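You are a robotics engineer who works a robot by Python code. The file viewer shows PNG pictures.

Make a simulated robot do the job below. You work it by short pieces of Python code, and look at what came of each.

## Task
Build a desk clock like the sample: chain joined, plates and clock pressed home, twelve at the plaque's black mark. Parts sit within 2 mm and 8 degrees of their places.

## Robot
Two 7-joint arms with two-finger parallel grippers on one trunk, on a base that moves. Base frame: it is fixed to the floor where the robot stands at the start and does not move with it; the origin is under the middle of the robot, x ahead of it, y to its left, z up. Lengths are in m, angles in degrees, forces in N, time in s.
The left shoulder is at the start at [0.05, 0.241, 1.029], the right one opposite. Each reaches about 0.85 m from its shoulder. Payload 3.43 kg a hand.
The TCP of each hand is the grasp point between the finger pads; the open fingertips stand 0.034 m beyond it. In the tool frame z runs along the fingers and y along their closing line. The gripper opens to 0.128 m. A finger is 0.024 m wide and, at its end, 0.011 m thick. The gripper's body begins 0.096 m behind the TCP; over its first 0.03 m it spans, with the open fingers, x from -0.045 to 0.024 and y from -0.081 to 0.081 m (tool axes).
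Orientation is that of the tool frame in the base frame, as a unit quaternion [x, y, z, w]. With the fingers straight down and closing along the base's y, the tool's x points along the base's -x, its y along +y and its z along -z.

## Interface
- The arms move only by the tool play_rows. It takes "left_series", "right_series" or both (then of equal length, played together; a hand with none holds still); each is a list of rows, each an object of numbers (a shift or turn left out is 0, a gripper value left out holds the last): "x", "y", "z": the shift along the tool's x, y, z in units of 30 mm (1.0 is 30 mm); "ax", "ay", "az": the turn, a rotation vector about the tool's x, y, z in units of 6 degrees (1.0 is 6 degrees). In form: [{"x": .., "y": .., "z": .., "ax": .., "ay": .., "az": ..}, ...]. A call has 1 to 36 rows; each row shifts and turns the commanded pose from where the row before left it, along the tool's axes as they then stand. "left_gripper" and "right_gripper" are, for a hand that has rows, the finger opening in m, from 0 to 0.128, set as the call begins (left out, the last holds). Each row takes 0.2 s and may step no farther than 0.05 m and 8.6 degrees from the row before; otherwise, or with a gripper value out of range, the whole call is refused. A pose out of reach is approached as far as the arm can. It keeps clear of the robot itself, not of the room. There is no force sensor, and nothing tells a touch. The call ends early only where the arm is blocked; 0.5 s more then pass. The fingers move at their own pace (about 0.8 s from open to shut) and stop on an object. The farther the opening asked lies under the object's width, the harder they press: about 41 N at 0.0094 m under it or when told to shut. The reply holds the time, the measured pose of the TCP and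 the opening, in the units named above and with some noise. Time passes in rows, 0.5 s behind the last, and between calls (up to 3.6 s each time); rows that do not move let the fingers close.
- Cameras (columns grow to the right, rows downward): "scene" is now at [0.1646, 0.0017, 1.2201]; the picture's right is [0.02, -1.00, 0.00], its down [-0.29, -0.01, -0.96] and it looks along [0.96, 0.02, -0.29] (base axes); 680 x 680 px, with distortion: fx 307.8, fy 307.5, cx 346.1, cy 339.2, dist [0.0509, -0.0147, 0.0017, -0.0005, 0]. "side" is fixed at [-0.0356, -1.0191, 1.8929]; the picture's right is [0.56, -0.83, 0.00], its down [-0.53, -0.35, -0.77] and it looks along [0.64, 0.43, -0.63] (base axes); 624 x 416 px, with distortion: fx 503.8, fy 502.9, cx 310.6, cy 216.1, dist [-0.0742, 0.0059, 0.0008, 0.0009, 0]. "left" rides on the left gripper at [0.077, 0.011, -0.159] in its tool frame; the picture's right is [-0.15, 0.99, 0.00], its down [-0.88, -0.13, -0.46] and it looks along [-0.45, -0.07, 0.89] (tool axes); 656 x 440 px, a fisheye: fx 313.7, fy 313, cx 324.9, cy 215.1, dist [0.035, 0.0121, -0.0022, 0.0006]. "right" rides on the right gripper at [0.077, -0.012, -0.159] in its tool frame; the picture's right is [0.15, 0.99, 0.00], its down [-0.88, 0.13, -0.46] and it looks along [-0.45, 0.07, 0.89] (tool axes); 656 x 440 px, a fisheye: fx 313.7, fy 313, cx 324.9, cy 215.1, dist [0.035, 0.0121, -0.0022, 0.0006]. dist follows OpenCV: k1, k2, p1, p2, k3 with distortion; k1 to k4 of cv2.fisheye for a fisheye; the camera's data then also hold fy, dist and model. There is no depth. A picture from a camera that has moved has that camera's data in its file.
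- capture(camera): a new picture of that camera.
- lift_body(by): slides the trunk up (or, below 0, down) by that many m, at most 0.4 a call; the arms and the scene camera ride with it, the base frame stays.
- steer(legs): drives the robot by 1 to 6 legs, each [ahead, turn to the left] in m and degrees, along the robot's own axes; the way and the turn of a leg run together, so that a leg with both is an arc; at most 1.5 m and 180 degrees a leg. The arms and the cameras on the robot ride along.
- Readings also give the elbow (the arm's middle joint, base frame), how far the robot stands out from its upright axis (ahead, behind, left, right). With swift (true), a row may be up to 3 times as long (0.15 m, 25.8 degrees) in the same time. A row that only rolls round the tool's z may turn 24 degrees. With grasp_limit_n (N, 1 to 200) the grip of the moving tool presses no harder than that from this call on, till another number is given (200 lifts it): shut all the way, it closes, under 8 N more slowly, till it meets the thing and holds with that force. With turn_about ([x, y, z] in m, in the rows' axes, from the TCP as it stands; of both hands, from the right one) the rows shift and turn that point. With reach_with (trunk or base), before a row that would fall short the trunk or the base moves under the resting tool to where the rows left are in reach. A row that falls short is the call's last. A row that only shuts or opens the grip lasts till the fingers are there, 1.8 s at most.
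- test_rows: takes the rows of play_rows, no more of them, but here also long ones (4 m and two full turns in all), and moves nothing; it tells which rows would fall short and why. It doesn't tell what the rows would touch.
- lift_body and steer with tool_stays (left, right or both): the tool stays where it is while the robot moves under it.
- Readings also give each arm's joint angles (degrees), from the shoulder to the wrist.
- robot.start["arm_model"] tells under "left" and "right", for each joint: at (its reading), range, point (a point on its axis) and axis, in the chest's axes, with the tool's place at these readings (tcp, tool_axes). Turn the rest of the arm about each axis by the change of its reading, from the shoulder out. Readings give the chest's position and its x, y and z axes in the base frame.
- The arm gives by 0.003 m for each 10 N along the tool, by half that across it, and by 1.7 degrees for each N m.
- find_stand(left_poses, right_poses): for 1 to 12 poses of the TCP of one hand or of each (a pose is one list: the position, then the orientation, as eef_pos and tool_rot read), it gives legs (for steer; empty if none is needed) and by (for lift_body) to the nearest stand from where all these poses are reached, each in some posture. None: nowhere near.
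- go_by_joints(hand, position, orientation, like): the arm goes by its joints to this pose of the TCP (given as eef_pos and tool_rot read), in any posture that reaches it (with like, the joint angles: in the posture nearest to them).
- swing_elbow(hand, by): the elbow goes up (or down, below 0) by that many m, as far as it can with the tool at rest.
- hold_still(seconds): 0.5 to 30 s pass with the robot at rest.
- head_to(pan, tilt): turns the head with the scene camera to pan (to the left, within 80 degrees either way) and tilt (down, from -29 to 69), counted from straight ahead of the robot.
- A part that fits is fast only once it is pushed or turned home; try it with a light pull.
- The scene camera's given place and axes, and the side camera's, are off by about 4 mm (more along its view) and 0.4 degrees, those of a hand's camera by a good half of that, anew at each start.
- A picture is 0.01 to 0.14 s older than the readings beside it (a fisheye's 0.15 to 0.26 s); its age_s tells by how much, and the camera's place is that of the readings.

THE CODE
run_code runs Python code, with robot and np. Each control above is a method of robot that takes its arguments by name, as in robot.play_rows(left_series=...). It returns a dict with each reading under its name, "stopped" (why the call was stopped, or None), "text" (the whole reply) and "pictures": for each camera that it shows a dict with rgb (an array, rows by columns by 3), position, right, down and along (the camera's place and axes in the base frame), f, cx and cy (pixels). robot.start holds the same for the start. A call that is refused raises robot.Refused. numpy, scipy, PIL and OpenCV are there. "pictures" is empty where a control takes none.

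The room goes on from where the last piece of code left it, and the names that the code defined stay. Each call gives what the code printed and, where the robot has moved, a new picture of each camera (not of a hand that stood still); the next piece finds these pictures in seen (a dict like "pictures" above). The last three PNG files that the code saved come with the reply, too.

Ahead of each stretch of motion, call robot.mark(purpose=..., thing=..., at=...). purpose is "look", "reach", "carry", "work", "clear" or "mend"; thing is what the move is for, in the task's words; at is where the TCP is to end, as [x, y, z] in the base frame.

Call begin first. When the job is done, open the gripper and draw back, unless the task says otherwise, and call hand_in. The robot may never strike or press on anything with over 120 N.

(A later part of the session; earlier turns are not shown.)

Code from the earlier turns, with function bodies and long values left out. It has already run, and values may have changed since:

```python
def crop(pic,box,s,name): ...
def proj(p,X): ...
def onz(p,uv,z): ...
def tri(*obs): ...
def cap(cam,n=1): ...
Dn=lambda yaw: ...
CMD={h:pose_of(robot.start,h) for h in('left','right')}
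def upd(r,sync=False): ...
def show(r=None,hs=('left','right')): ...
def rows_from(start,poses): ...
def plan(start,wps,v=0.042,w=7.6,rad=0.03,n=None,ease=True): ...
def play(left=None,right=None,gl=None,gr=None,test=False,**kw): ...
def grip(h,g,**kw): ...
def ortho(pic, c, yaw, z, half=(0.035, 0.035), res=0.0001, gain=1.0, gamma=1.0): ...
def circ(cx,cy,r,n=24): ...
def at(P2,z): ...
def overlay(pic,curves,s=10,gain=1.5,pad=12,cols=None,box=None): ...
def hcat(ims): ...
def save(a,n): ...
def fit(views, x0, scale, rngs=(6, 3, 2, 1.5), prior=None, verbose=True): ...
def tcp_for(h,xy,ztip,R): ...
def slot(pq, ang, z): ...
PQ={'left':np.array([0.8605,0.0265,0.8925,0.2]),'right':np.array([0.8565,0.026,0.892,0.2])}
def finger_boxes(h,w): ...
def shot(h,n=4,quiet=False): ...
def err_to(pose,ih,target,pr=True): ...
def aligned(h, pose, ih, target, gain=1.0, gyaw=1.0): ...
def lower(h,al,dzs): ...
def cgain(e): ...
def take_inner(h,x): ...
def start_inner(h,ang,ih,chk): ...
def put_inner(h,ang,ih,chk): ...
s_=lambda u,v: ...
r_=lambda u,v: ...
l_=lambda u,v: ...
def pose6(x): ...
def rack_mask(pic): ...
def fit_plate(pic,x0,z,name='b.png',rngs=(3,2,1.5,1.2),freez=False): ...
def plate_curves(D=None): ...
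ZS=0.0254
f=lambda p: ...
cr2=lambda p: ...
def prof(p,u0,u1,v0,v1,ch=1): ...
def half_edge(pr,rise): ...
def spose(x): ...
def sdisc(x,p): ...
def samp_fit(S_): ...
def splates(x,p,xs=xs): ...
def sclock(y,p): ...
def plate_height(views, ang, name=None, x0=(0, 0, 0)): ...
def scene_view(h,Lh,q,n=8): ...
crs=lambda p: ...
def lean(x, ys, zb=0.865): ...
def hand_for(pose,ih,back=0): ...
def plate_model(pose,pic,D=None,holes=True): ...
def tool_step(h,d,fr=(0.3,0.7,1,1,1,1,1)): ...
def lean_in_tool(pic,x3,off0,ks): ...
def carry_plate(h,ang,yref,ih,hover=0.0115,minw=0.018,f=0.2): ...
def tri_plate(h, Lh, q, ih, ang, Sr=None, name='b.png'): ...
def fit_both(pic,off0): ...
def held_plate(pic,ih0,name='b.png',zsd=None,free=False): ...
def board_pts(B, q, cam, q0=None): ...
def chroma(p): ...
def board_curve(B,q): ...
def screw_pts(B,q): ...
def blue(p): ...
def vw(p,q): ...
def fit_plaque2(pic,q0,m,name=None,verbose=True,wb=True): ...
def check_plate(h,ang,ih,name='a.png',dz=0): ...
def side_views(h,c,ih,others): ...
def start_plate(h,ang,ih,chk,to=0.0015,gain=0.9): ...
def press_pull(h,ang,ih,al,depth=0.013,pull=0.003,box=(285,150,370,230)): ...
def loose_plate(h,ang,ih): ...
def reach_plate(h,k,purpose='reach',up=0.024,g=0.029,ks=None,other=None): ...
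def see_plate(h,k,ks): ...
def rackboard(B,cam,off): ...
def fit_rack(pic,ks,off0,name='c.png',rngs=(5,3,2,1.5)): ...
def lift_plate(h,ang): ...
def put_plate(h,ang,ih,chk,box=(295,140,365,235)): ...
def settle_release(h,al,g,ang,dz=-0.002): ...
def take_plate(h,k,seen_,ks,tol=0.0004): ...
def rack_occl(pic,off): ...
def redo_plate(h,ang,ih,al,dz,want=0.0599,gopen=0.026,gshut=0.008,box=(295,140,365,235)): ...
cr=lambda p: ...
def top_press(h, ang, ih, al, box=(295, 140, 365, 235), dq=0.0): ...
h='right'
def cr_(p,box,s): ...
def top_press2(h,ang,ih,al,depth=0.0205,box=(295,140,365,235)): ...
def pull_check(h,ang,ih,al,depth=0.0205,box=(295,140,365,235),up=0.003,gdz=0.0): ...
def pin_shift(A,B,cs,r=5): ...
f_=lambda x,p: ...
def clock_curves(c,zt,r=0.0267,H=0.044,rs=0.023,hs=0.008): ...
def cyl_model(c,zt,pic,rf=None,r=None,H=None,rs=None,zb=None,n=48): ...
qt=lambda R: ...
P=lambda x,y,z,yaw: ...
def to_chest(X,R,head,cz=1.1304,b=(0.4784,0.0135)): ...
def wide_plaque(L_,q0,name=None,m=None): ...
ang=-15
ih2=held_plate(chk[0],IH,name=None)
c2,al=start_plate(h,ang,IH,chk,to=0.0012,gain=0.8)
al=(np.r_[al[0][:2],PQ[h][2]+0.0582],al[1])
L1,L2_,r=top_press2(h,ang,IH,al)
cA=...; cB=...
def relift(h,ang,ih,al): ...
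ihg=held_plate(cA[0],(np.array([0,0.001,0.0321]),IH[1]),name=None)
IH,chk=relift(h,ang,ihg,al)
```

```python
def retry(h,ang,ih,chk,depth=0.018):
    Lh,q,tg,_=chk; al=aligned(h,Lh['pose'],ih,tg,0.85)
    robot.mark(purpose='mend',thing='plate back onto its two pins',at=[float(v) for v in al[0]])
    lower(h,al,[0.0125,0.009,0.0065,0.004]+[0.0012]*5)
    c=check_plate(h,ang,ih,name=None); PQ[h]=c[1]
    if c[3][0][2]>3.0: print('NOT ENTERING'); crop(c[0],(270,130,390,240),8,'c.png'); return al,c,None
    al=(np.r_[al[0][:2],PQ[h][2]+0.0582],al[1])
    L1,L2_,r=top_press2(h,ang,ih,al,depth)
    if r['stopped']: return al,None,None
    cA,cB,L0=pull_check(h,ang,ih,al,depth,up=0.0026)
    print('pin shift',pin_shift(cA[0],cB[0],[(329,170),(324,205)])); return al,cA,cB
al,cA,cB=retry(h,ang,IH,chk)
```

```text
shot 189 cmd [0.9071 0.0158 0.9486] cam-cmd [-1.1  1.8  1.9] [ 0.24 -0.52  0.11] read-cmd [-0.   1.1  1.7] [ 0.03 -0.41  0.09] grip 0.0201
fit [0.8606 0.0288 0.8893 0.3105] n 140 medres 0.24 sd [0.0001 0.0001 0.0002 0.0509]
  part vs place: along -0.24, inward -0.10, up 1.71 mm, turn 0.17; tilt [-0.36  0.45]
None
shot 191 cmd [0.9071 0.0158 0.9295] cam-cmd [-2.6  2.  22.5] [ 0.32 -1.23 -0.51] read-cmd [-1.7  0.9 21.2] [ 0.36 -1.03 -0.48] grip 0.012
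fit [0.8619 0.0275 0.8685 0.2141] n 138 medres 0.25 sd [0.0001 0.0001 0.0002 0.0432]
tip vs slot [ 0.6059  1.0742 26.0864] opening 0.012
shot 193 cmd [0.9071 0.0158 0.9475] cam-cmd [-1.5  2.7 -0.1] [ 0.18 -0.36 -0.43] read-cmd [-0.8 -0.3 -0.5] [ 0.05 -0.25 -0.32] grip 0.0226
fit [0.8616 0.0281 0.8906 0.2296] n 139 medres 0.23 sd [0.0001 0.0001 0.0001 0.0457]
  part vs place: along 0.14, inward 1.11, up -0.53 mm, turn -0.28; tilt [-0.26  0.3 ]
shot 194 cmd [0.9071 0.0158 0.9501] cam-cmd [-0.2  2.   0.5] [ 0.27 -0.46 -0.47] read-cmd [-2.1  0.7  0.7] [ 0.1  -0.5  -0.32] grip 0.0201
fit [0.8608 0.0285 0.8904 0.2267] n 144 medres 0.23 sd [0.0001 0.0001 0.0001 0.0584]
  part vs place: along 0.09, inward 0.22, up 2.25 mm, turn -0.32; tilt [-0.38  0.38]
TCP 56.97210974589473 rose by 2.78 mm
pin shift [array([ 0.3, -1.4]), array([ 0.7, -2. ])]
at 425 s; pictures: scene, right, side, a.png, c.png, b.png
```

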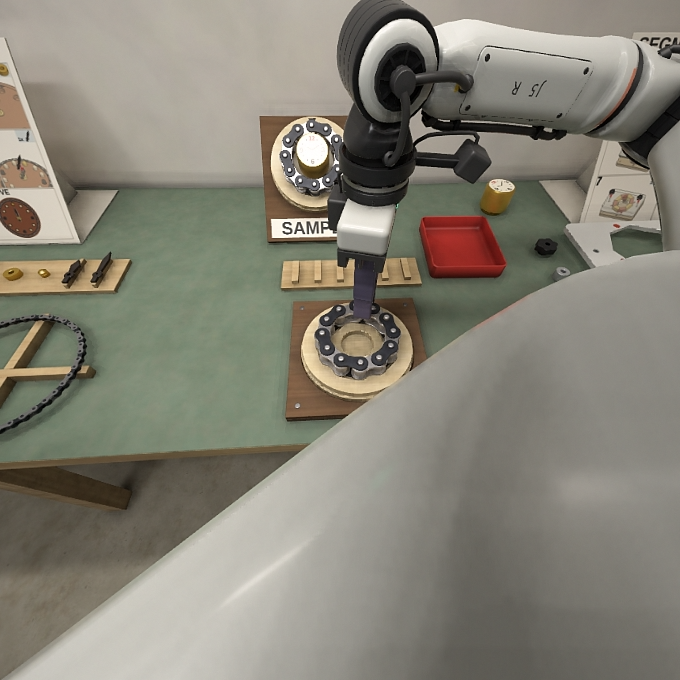

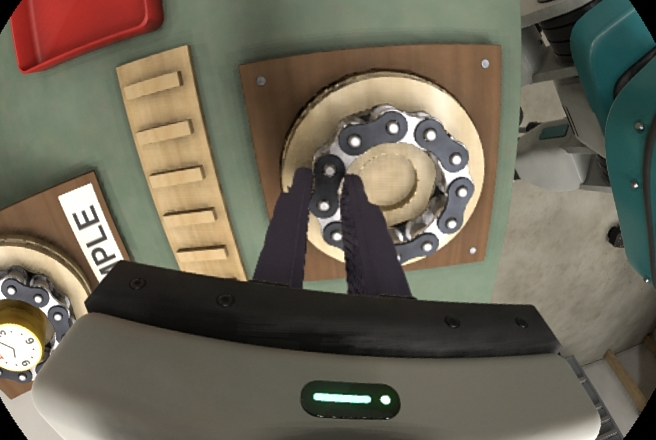

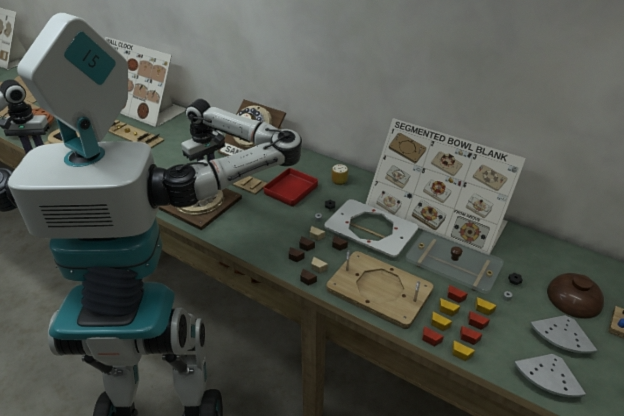

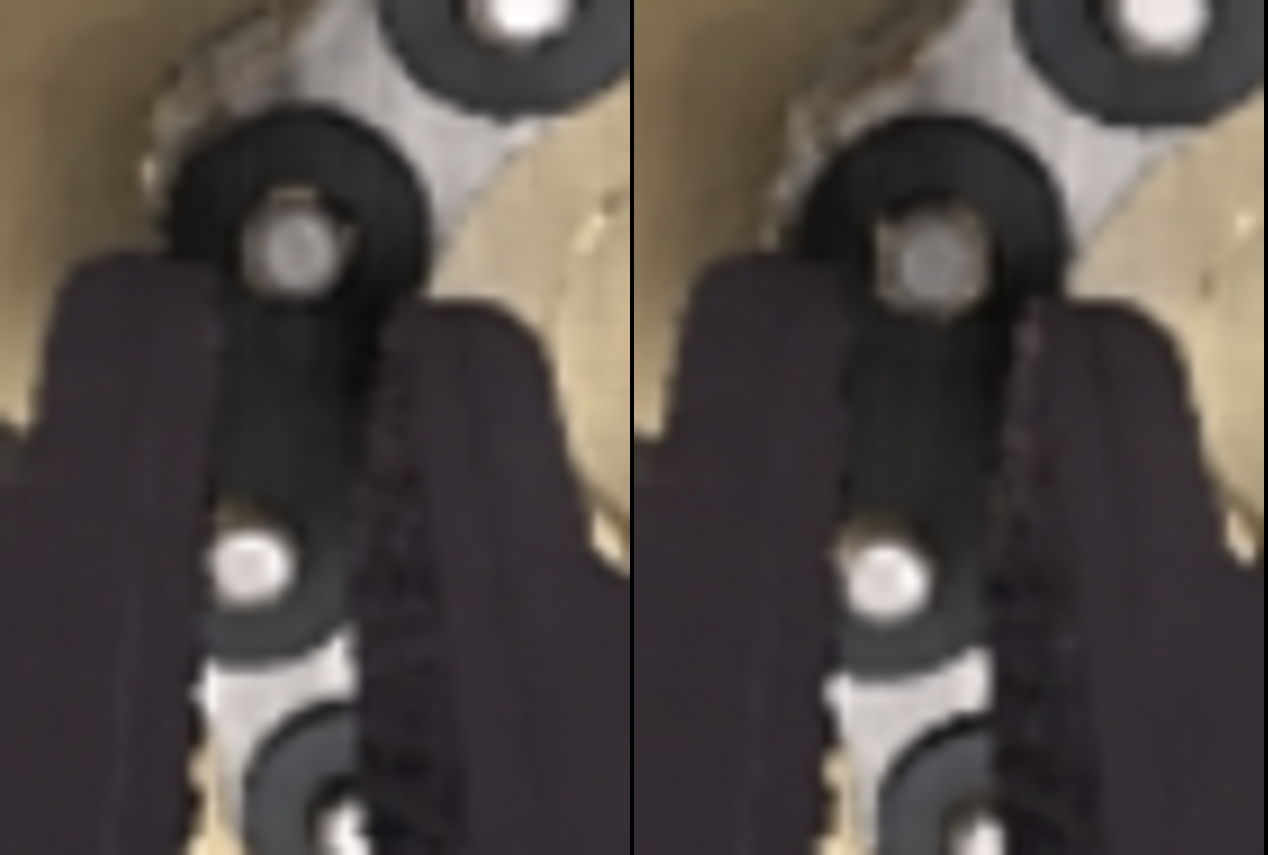

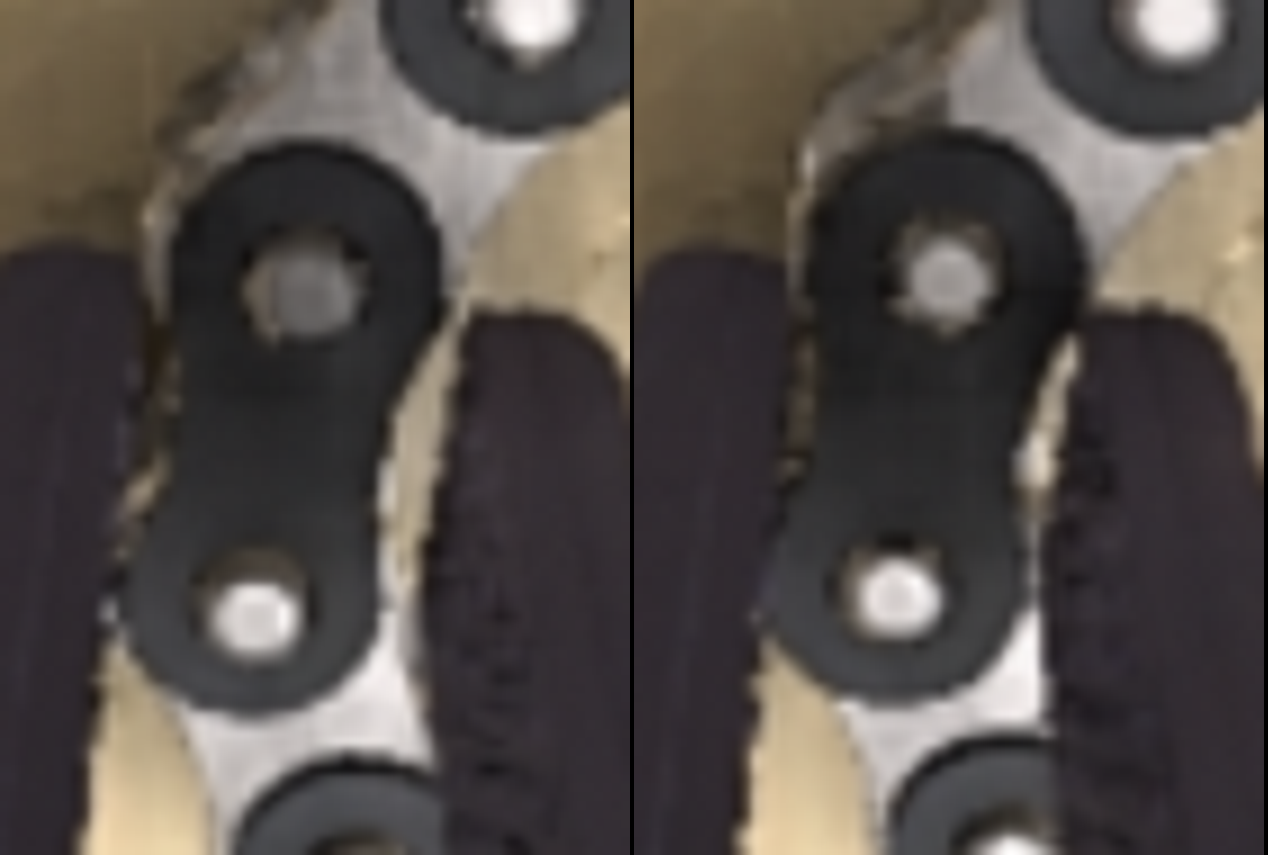

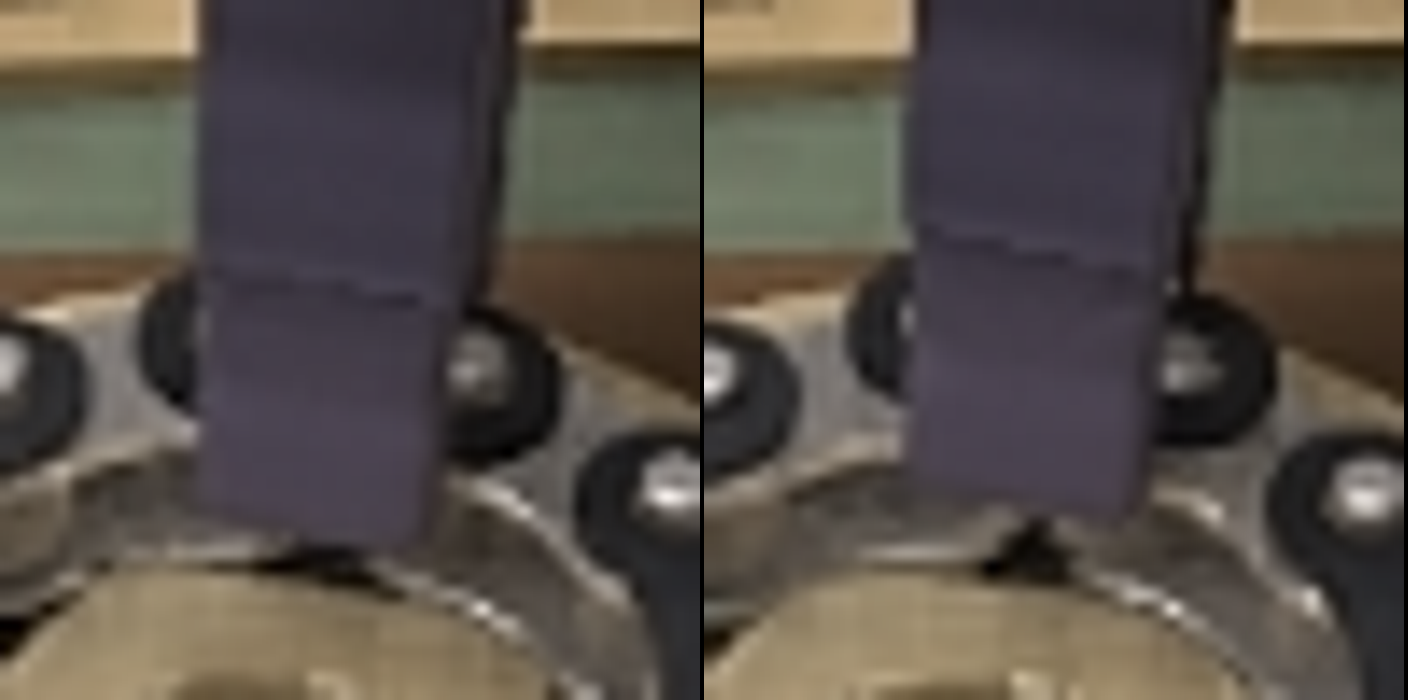

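```python
robot.mark(purpose='work',thing='light pull on the plate',at=[float(v) for v in al[0]+[0,0,0.0044]])
lower(h,al,[0.0044]*5); cC=check_plate(h,ang,IH,name=None)
box=(295,140,365,235); save(hcat([cr_(cB[0],box,9),cr_(cC[0],box,9)]),'c.png')
print('pin shift',pin_shift(cB[0],cC[0],[(329,170),(324,205)]),'rose',cC[3][0][2]-cB[3][0][2])
```

```text
shot 195 cmd [0.9071 0.0158 0.9519] cam-cmd [-1.3  1.   1.4] [ 0.02 -0.46 -0.49] read-cmd [0.4 0.5 1.6] [ 0.03 -0.41 -0.32] grip 0.0201
fit [0.8609 0.0281 0.8901 0.1825] n 143 medres 0.29 sd [0.0001 0.0001 0.0002 0.0599]
  part vs place: along 0.34, inward 0.30, up 4.33 mm, turn -0.31; tilt [-0.14  0.44]
pin shift [array([-0.2, -0.8]), array([-0.1, -1.3])] rose 2.0795570033282917
at 426 s; pictures: scene, side, c.png
```

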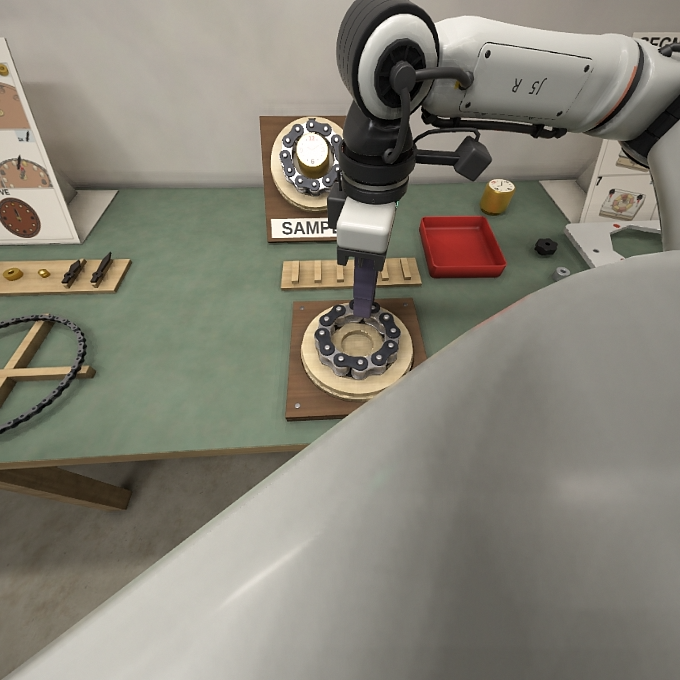

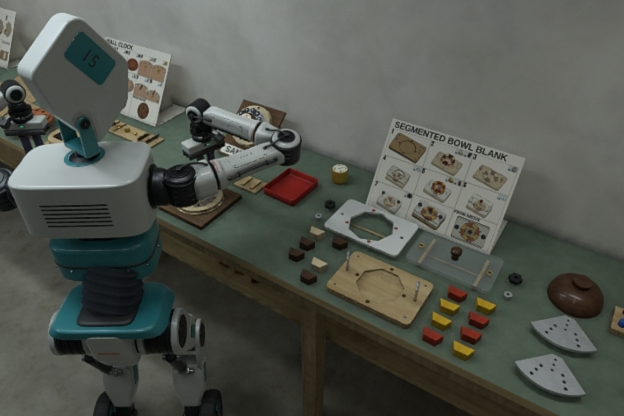

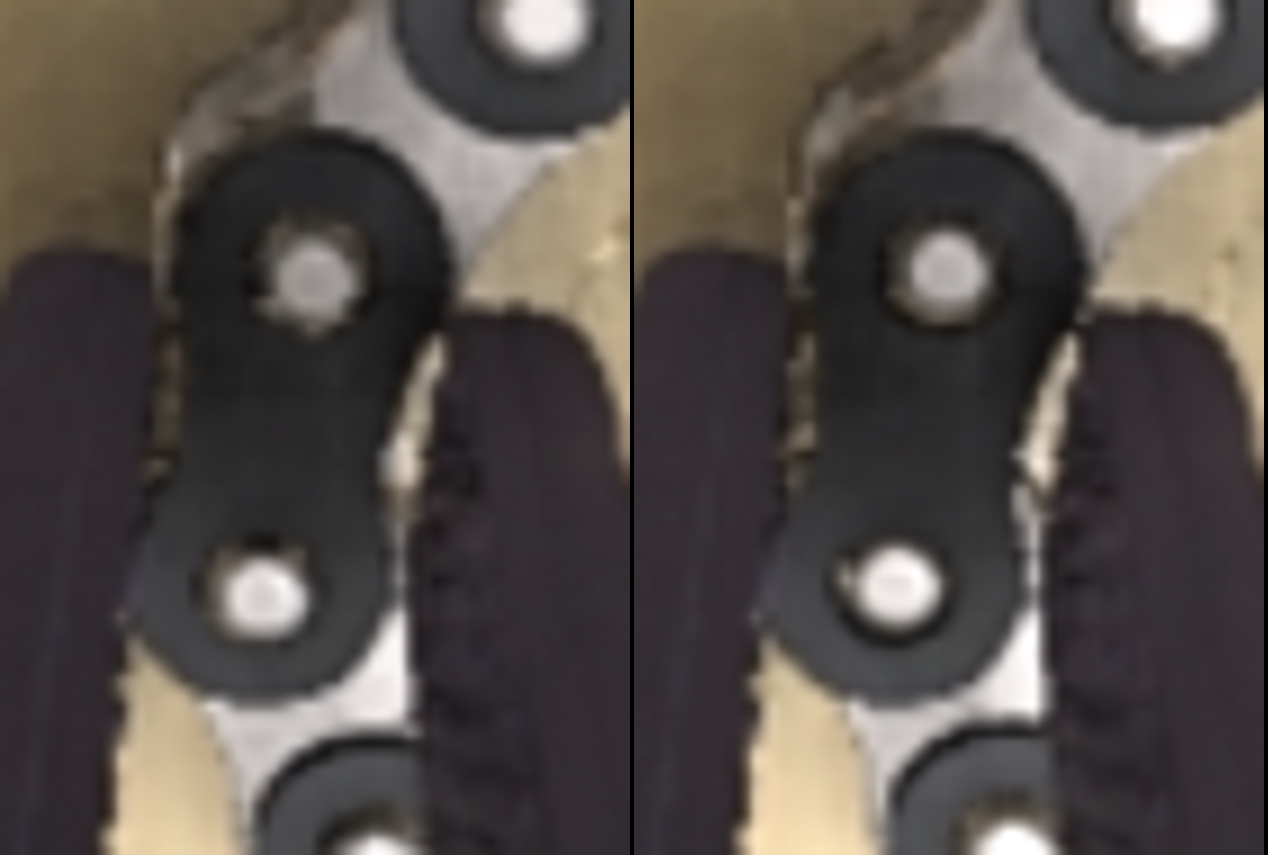

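```python
def pull_check(h,ang,ih,al,depth=0.0205,box=(295,140,365,235),up=0.0026,want=0.0587):
    robot.mark(purpose='work',thing='light pull on the plate',at=[float(v) for v in al[0]+[0,0,up]])
    lower(h,al,[-0.6*depth,-0.2*depth,0.002,0.005,0.005]); grip(h,0.026); L0=shot(h,quiet=True); lower(h,al,[0.002]+[want-0.0582]*4)
    c=check_plate(h,ang,ih,name=None); tcp=c[0]['pose'][0][2]-c[1][2]; print('TCP',tcp*1000)
    if abs(tcp-want)>0.0007: lower(h,CMD[h],[0.75*(want-tcp)]*2)
    r=grip(h,0.008); upd(robot.hold_still(seconds=0.5)); cA=check_plate(h,ang,ih,name=None); SA=cap('scene',6)
    lower(h,CMD[h],[0.7*up,up,up,up,up]); cB=check_plate(h,ang,ih,name=None); SB=cap('scene',6)
    save(hcat([cr_(cA[0],box,9),cr_(cB[0],box,9)]),'c.png'); u,v=np.round(proj(SA,slot(PQ['scene'],ang,PQ['scene'][2]+ZS)[0])).astype(int); bx=(u-25,v-25,u+25,v+25)
    save(hcat([cr_(SA,bx,14),cr_(SB,bx,14)]),'b.png'); print('TCP',(cA[0]['pose'][0][2]-cA[1][2])*1000,'rose by %.2f mm'%(cB[3][0][2]-cA[3][0][2])); return cA,cB,L0
def relift(h,ang,ih,al,up=0.02):
    robot.mark(purpose='mend',thing='lift the plate clear of its pins',at=[float(v) for v in al[0]+[0,0,up]])
    lower(h,al,[0.45*up,0.8*up]+[up]*5)
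    Lh=shot(h,quiet=True); ih=held_plate(Lh,ih,name=None); print('in hand',ih[0]*1000)
    chk=check_plate(h,ang,ih,name=None); return ih,chk
IH,chk=relift(h,ang,IH,al)
if chk[0]['grip']>0.018: al,cA,cB=retry(h,ang,IH,chk,depth=0.022)
```

```text
fit [0.     0.0011] n 61 medres 0.20 sd [0.0001 0.0001]
in hand [ 0.0375  1.1061 32.1   ]
shot 197 cmd [0.9071 0.0158 0.9675] cam-cmd [-0.6  0.1  1. ] [ 0.2  -0.55 -0.43] read-cmd [-0.9  1.   0.4] [ 0.03 -0.41 -0.32] grip 0.0201
fit [0.8615 0.0287 0.8896 0.2873] n 143 medres 0.24 sd [0.0001 0.0001 0.0002 0.0586]
  part vs place: along -0.70, inward 0.89, up 20.43 mm, turn -0.35; tilt [-0.33  0.48]
shot 198 cmd [0.908  0.0162 0.9483] cam-cmd [-1.3  1.4  1.2] [ 0.12 -0.36 -0.35] read-cmd [-0.8  0.5  2. ] [ 0.21 -0.27 -0.1 ] grip 0.0201
fit [0.8614 0.0279 0.8895 0.181 ] n 138 medres 0.24 sd [0.0001 0.0001 0.0002 0.0477]
  part vs place: along 0.68, inward 0.32, up 1.35 mm, turn 0.19; tilt [-0.21  0.32]
None
shot 200 cmd [0.908  0.0162 0.9257] cam-cmd [-1.1  2.2 25.7] [ 0.32 -0.93 -0.31] read-cmd [-1.7  0.3 25.6] [ 0.38 -0.86 -0.26] grip 0.0117
fit [0.8617 0.0282 0.8648 0.2721] n 136 medres 0.20 sd [0.0001 0.0001 0.0001 0.0403]
tip vs slot [ 0.5073  0.0927 25.9142] opening 0.0117
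shot 202 cmd [0.908  0.0162 0.9482] cam-cmd [-0.6  2.3  0.5] [ 0.12 -0.42 -0.27] read-cmd [-0.8  0.1  1.3] [ 0.21 -0.27 -0.26] grip 0.0258
fit [0.8613 0.0283 0.8893 0.3004] n 143 medres 0.24 sd [0.0001 0.0001 0.0001 0.0663]
  part vs place: along 0.19, inward 0.08, up 1.36 mm, turn 0.15; tilt [-0.22  0.37]
TCP 58.867203203794794
shot 203 cmd [0.908  0.0162 0.9482] cam-cmd [-0.6  2.3  0.6] [ 0.11 -0.4  -0.27] read-cmd [-0.8  0.1  1.3] [ 0.21 -0.27 -0.26] grip 0.0198
fit [0.8613 0.0284 0.8891 0.3528] n 141 medres 0.23 sd [0.0001 0.0001 0.0001 0.0562]
  part vs place: along 0.09, inward 0.07, up 1.50 mm, turn 0.09; tilt [-0.21  0.36]
shot 204 cmd [0.908  0.0162 0.9508] cam-cmd [-1.1  0.9  0.8] [ 0.1  -0.37 -0.25] read-cmd [-1.4  0.6  0.5] [ 0.12 -0.34 -0.26] grip 0.0198
fit [0.8612 0.0287 0.8904 0.3573] n 141 medres 0.23 sd [0.0001 0.0001 0.0001 0.0625]
  part vs place: along -0.19, inward -0.13, up 2.80 mm, turn 0.11; tilt [-0.19  0.33]
TCP 59.00252640990467 rose by 1.31 mm
pin shift [array([0.1, 0. ]), array([0. , 0.1])]
at 439 s; pictures: scene, side, a.png, c.png, b.png
```

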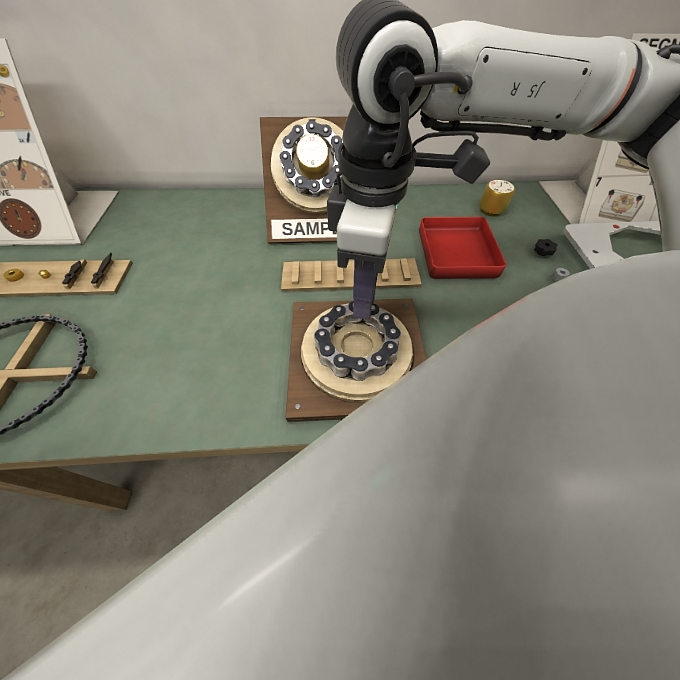

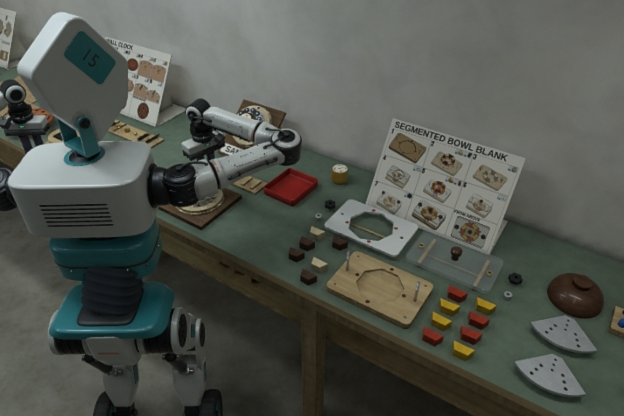

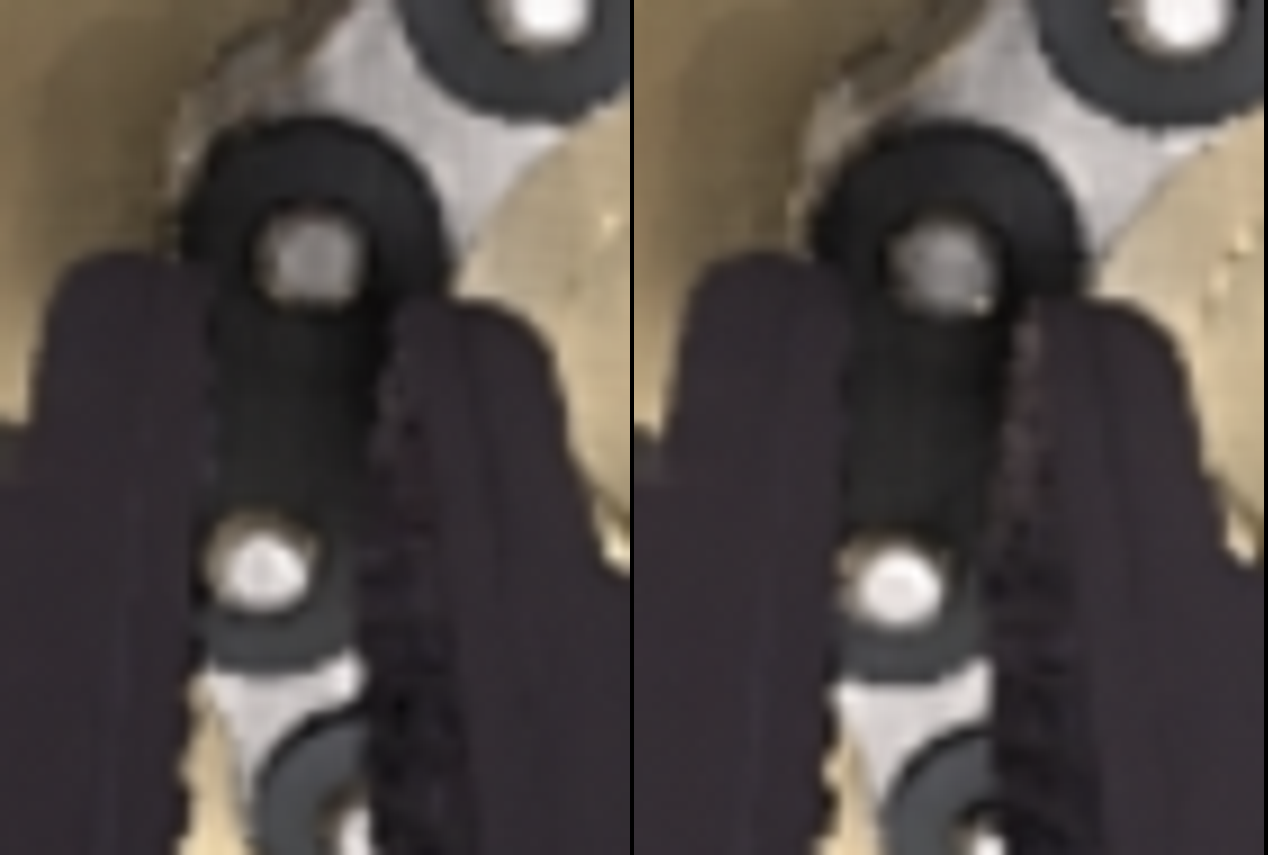

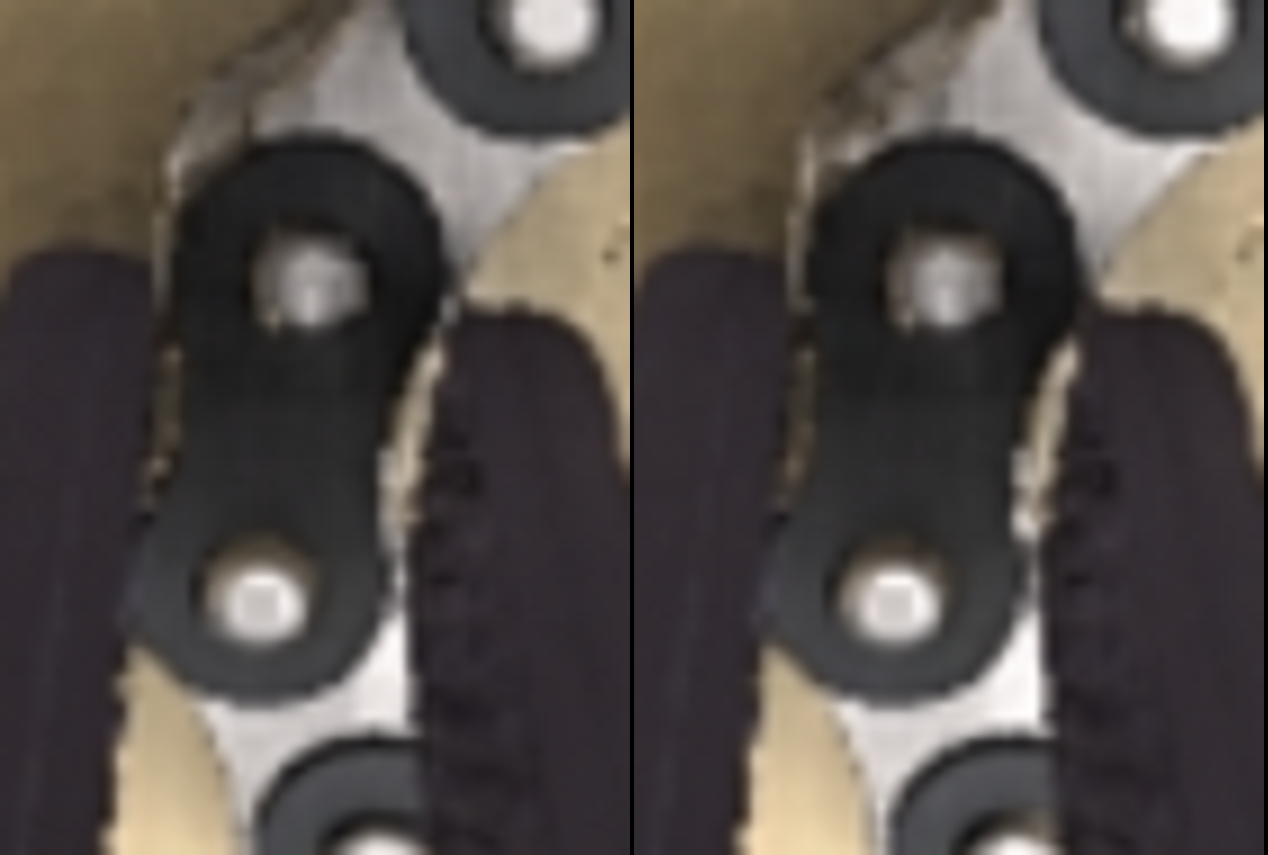

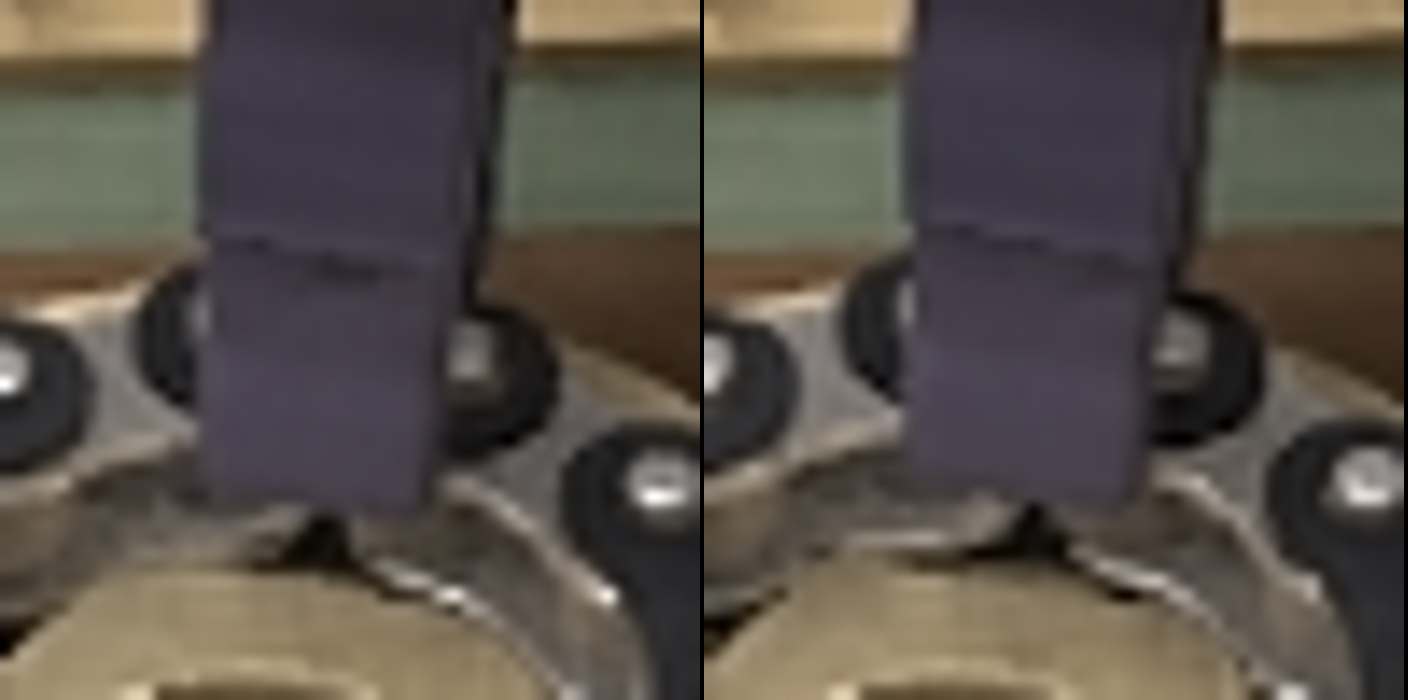

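```python
settle_release(h,al,0.029,-15); RACK=[]
CK=np.array([1.227,-0.294,0.914]); G=-25.0
p0,R0=CMD[h]; R=Dn(G); pre=tcp_for(h,CK[:2]+[0.001,0.001],CK[2]+0.014,R)
robot.mark(purpose='reach',thing='clock',at=[float(v) for v in pre-[0,0,0.027]])
wps=[(p0+[0,0,0.045],R0),(np.r_[p0[:2]+0.5*(pre-p0)[:2],1.005],Dn(20)),(pre+[0,0,0.03],R),(pre,R)]
p_=plan(CMD[h],wps,rad=0.035,w=7.8,v=0.042); p_+=[p_[-1]]*5
r=robot.test_rows(right_series=rows_from(CMD[h],p_)); print(len(p_),r['text'])
if 'every row is in reach' in r['text']:
    play(right=p_[:2]); play(right=p_[2:],gr=0.080); show(); K1=shot(h,6); crop(K1,(230,90,430,270),5,'a.png')
```

```text
21 every row is in reach
t 445.4 stopped None base [0.4775, 0.0175, 35.7] chest [0.4787, 0.0164, 1.1301] out [0.495, 0.28, 0.584, 0.741]
left [0.6074 0.4903 1.0169] yaw 35.64 err mm [ 3.8 -4.9 -3.1] deg [ 0.   -0.    0.24] grip 0.0243 [107.6, 67.7, -86.8, 115.5, 104.8, -104.5, 50.0]
right [ 1.2252 -0.2961  0.9646] yaw -25.18 err mm [-2.4 -2.2  1.7] deg [-0.14 -0.09 -0.18] grip 0.0797 [94.3, 68.5, -77.6, 39.3, -102.0, 101.4, -149.5]
shot 205 cmd [ 1.2276 -0.2939  0.9629] cam-cmd [-0.4 -0.8  0.7] [-0.14 -0.15 -0.15] read-cmd [-2.4 -2.2  1.7] [-0.14 -0.09 -0.18] grip 0.0797
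at 445 s; pictures: scene, right, side, a.png
```

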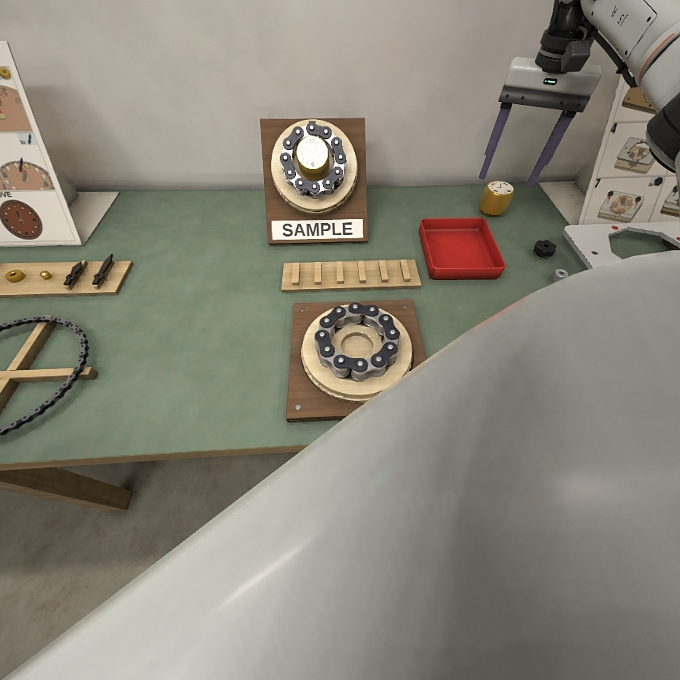

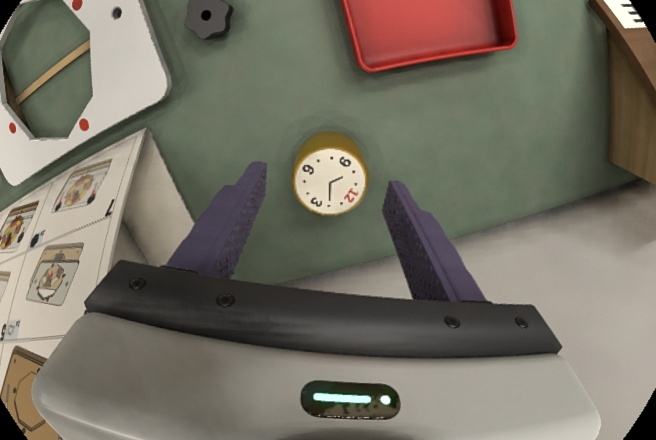

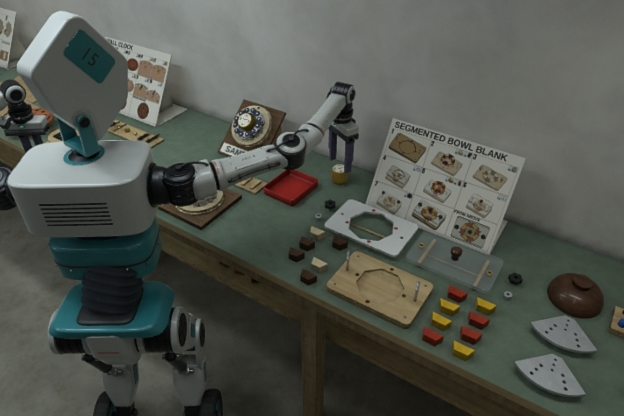

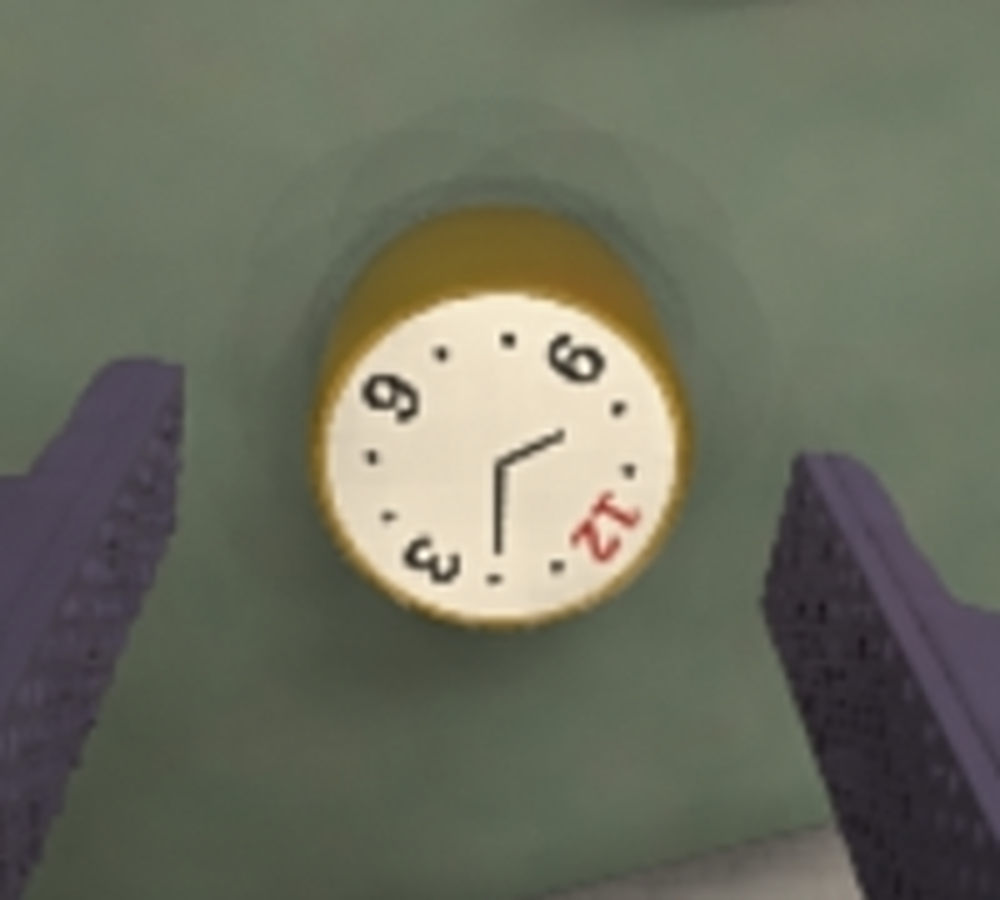

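```python
S12=cap('scene',10); crop(S12,(305,290,410,395),9,'c.png')
def dial_yaw(pic,c,z,y0):
    # hour dots (no numerals) give the twelve's direction
    o=ortho(pic,c,0,z,half=(0.03,0.03)).astype(float).mean(2); out=[];rs=[]
    for k in (1,2,4,5,7,8,10,11):
        a=np.radians(y0-30*k); i,j=300-190*np.cos(a),300-190*np.sin(a); i,j=int(i),int(j)
        w=o[i-26:i+27,j-26:j+27]; w=np.clip(np.median(w)-w-25,0,None)
        if w.sum()<100: continue
        ii,jj=np.mgrid[i-26:i+27,j-26:j+27]; X=300-(w*ii).sum()/w.sum(); Y=300-(w*jj).sum()/w.sum()
        out.append((np.degrees(np.arctan2(Y,X))+30*k-y0+180)%360-180+y0); rs.append(np.hypot(X,Y)/10)
    return np.mean(out),np.round(out,1),np.round(rs,1)
def fit_face(pic,c0,z,rf=0.025,freez=False,rngs=(4,2.5,1.5,1.2),mask=None):
    pb=dict(pic,ch=2)
    if freez: return fit([(pb,lambda x,p:cyl_model(x[:2],x[2],p,rf=rf,n=72),mask)],[c0[0],c0[1],z],[.001]*3,rngs)
    return fit([(pb,lambda x,p:cyl_model(x[:2],z,p,rf=x[2],n=72),mask)],[c0[0],c0[1],rf],[.001]*3,rngs)
c0=onz(K1,np.array([330.,181.]),0.914)
xf=fit_face(K1,c0,0.914); xz=fit_face(K1,c0,0.914,freez=True)
print(dial_yaw(K1,xz,xz[2],40))
save(hcat([overlay(K1,clock_curves(xz,xz[2],0.0272,0.044,0.023,0.009)+[at(circ(xz[0],xz[1],0.025,48)[0],xz[2])],7,1.0),ortho(K1,xz,40,xz[2])]),'a.png')
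# head camera: clock and fingers
xs_=fit_face(S12,onz(S12,np.array([501.,188.]),0.914),0.914,rngs=(2,1.5,1.2))
fb=[(b_@K1['pose'][1].T+K1['pose'][0])[[0,2,6,4]] for i,b_ in enumerate(finger_boxes(h,K1['grip'])) if i in(0,2)]
print(tri((S12,proj(S12,np.r_[xs_[:2],0.914])),(K1,proj(K1,xz))))
save(overlay(S12,fb+clock_curves(xz,xz[2],0.0272,0.044,0.023,0.009),12,1.2),'b.png')
print('clock top in tool',K1['pose'][1].T@(xz-K1['pose'][0])*1000)
```

```text
fit [ 1.231  -0.2912  0.0249] n 72 medres 0.11 sd [0. 0. 0.]
fit [ 1.2314 -0.2913  0.9128] n 72 medres 0.11 sd [0.0001 0.     0.0002]
(np.float64(40.321984216493576), array([40.4, 40.6, 40.4, 40.5, 40.4, 40.4, 40. , 39.9]), array([18.4, 18.5, 18.3, 18.5, 18.4, 18.4, 18.5, 18.4]))
fit [ 1.223  -0.2914  0.0248] n 70 medres 0.07 sd [0.0001 0.0001 0.    ]
(array([ 1.231 , -0.2933,  0.9104]), [array([-1.03, -0.41]), array([-2.95, -0.94])])
clock top in tool [-2.1862  4.0929 50.0723]
at 445 s; pictures: c.png, a.png, b.png
```

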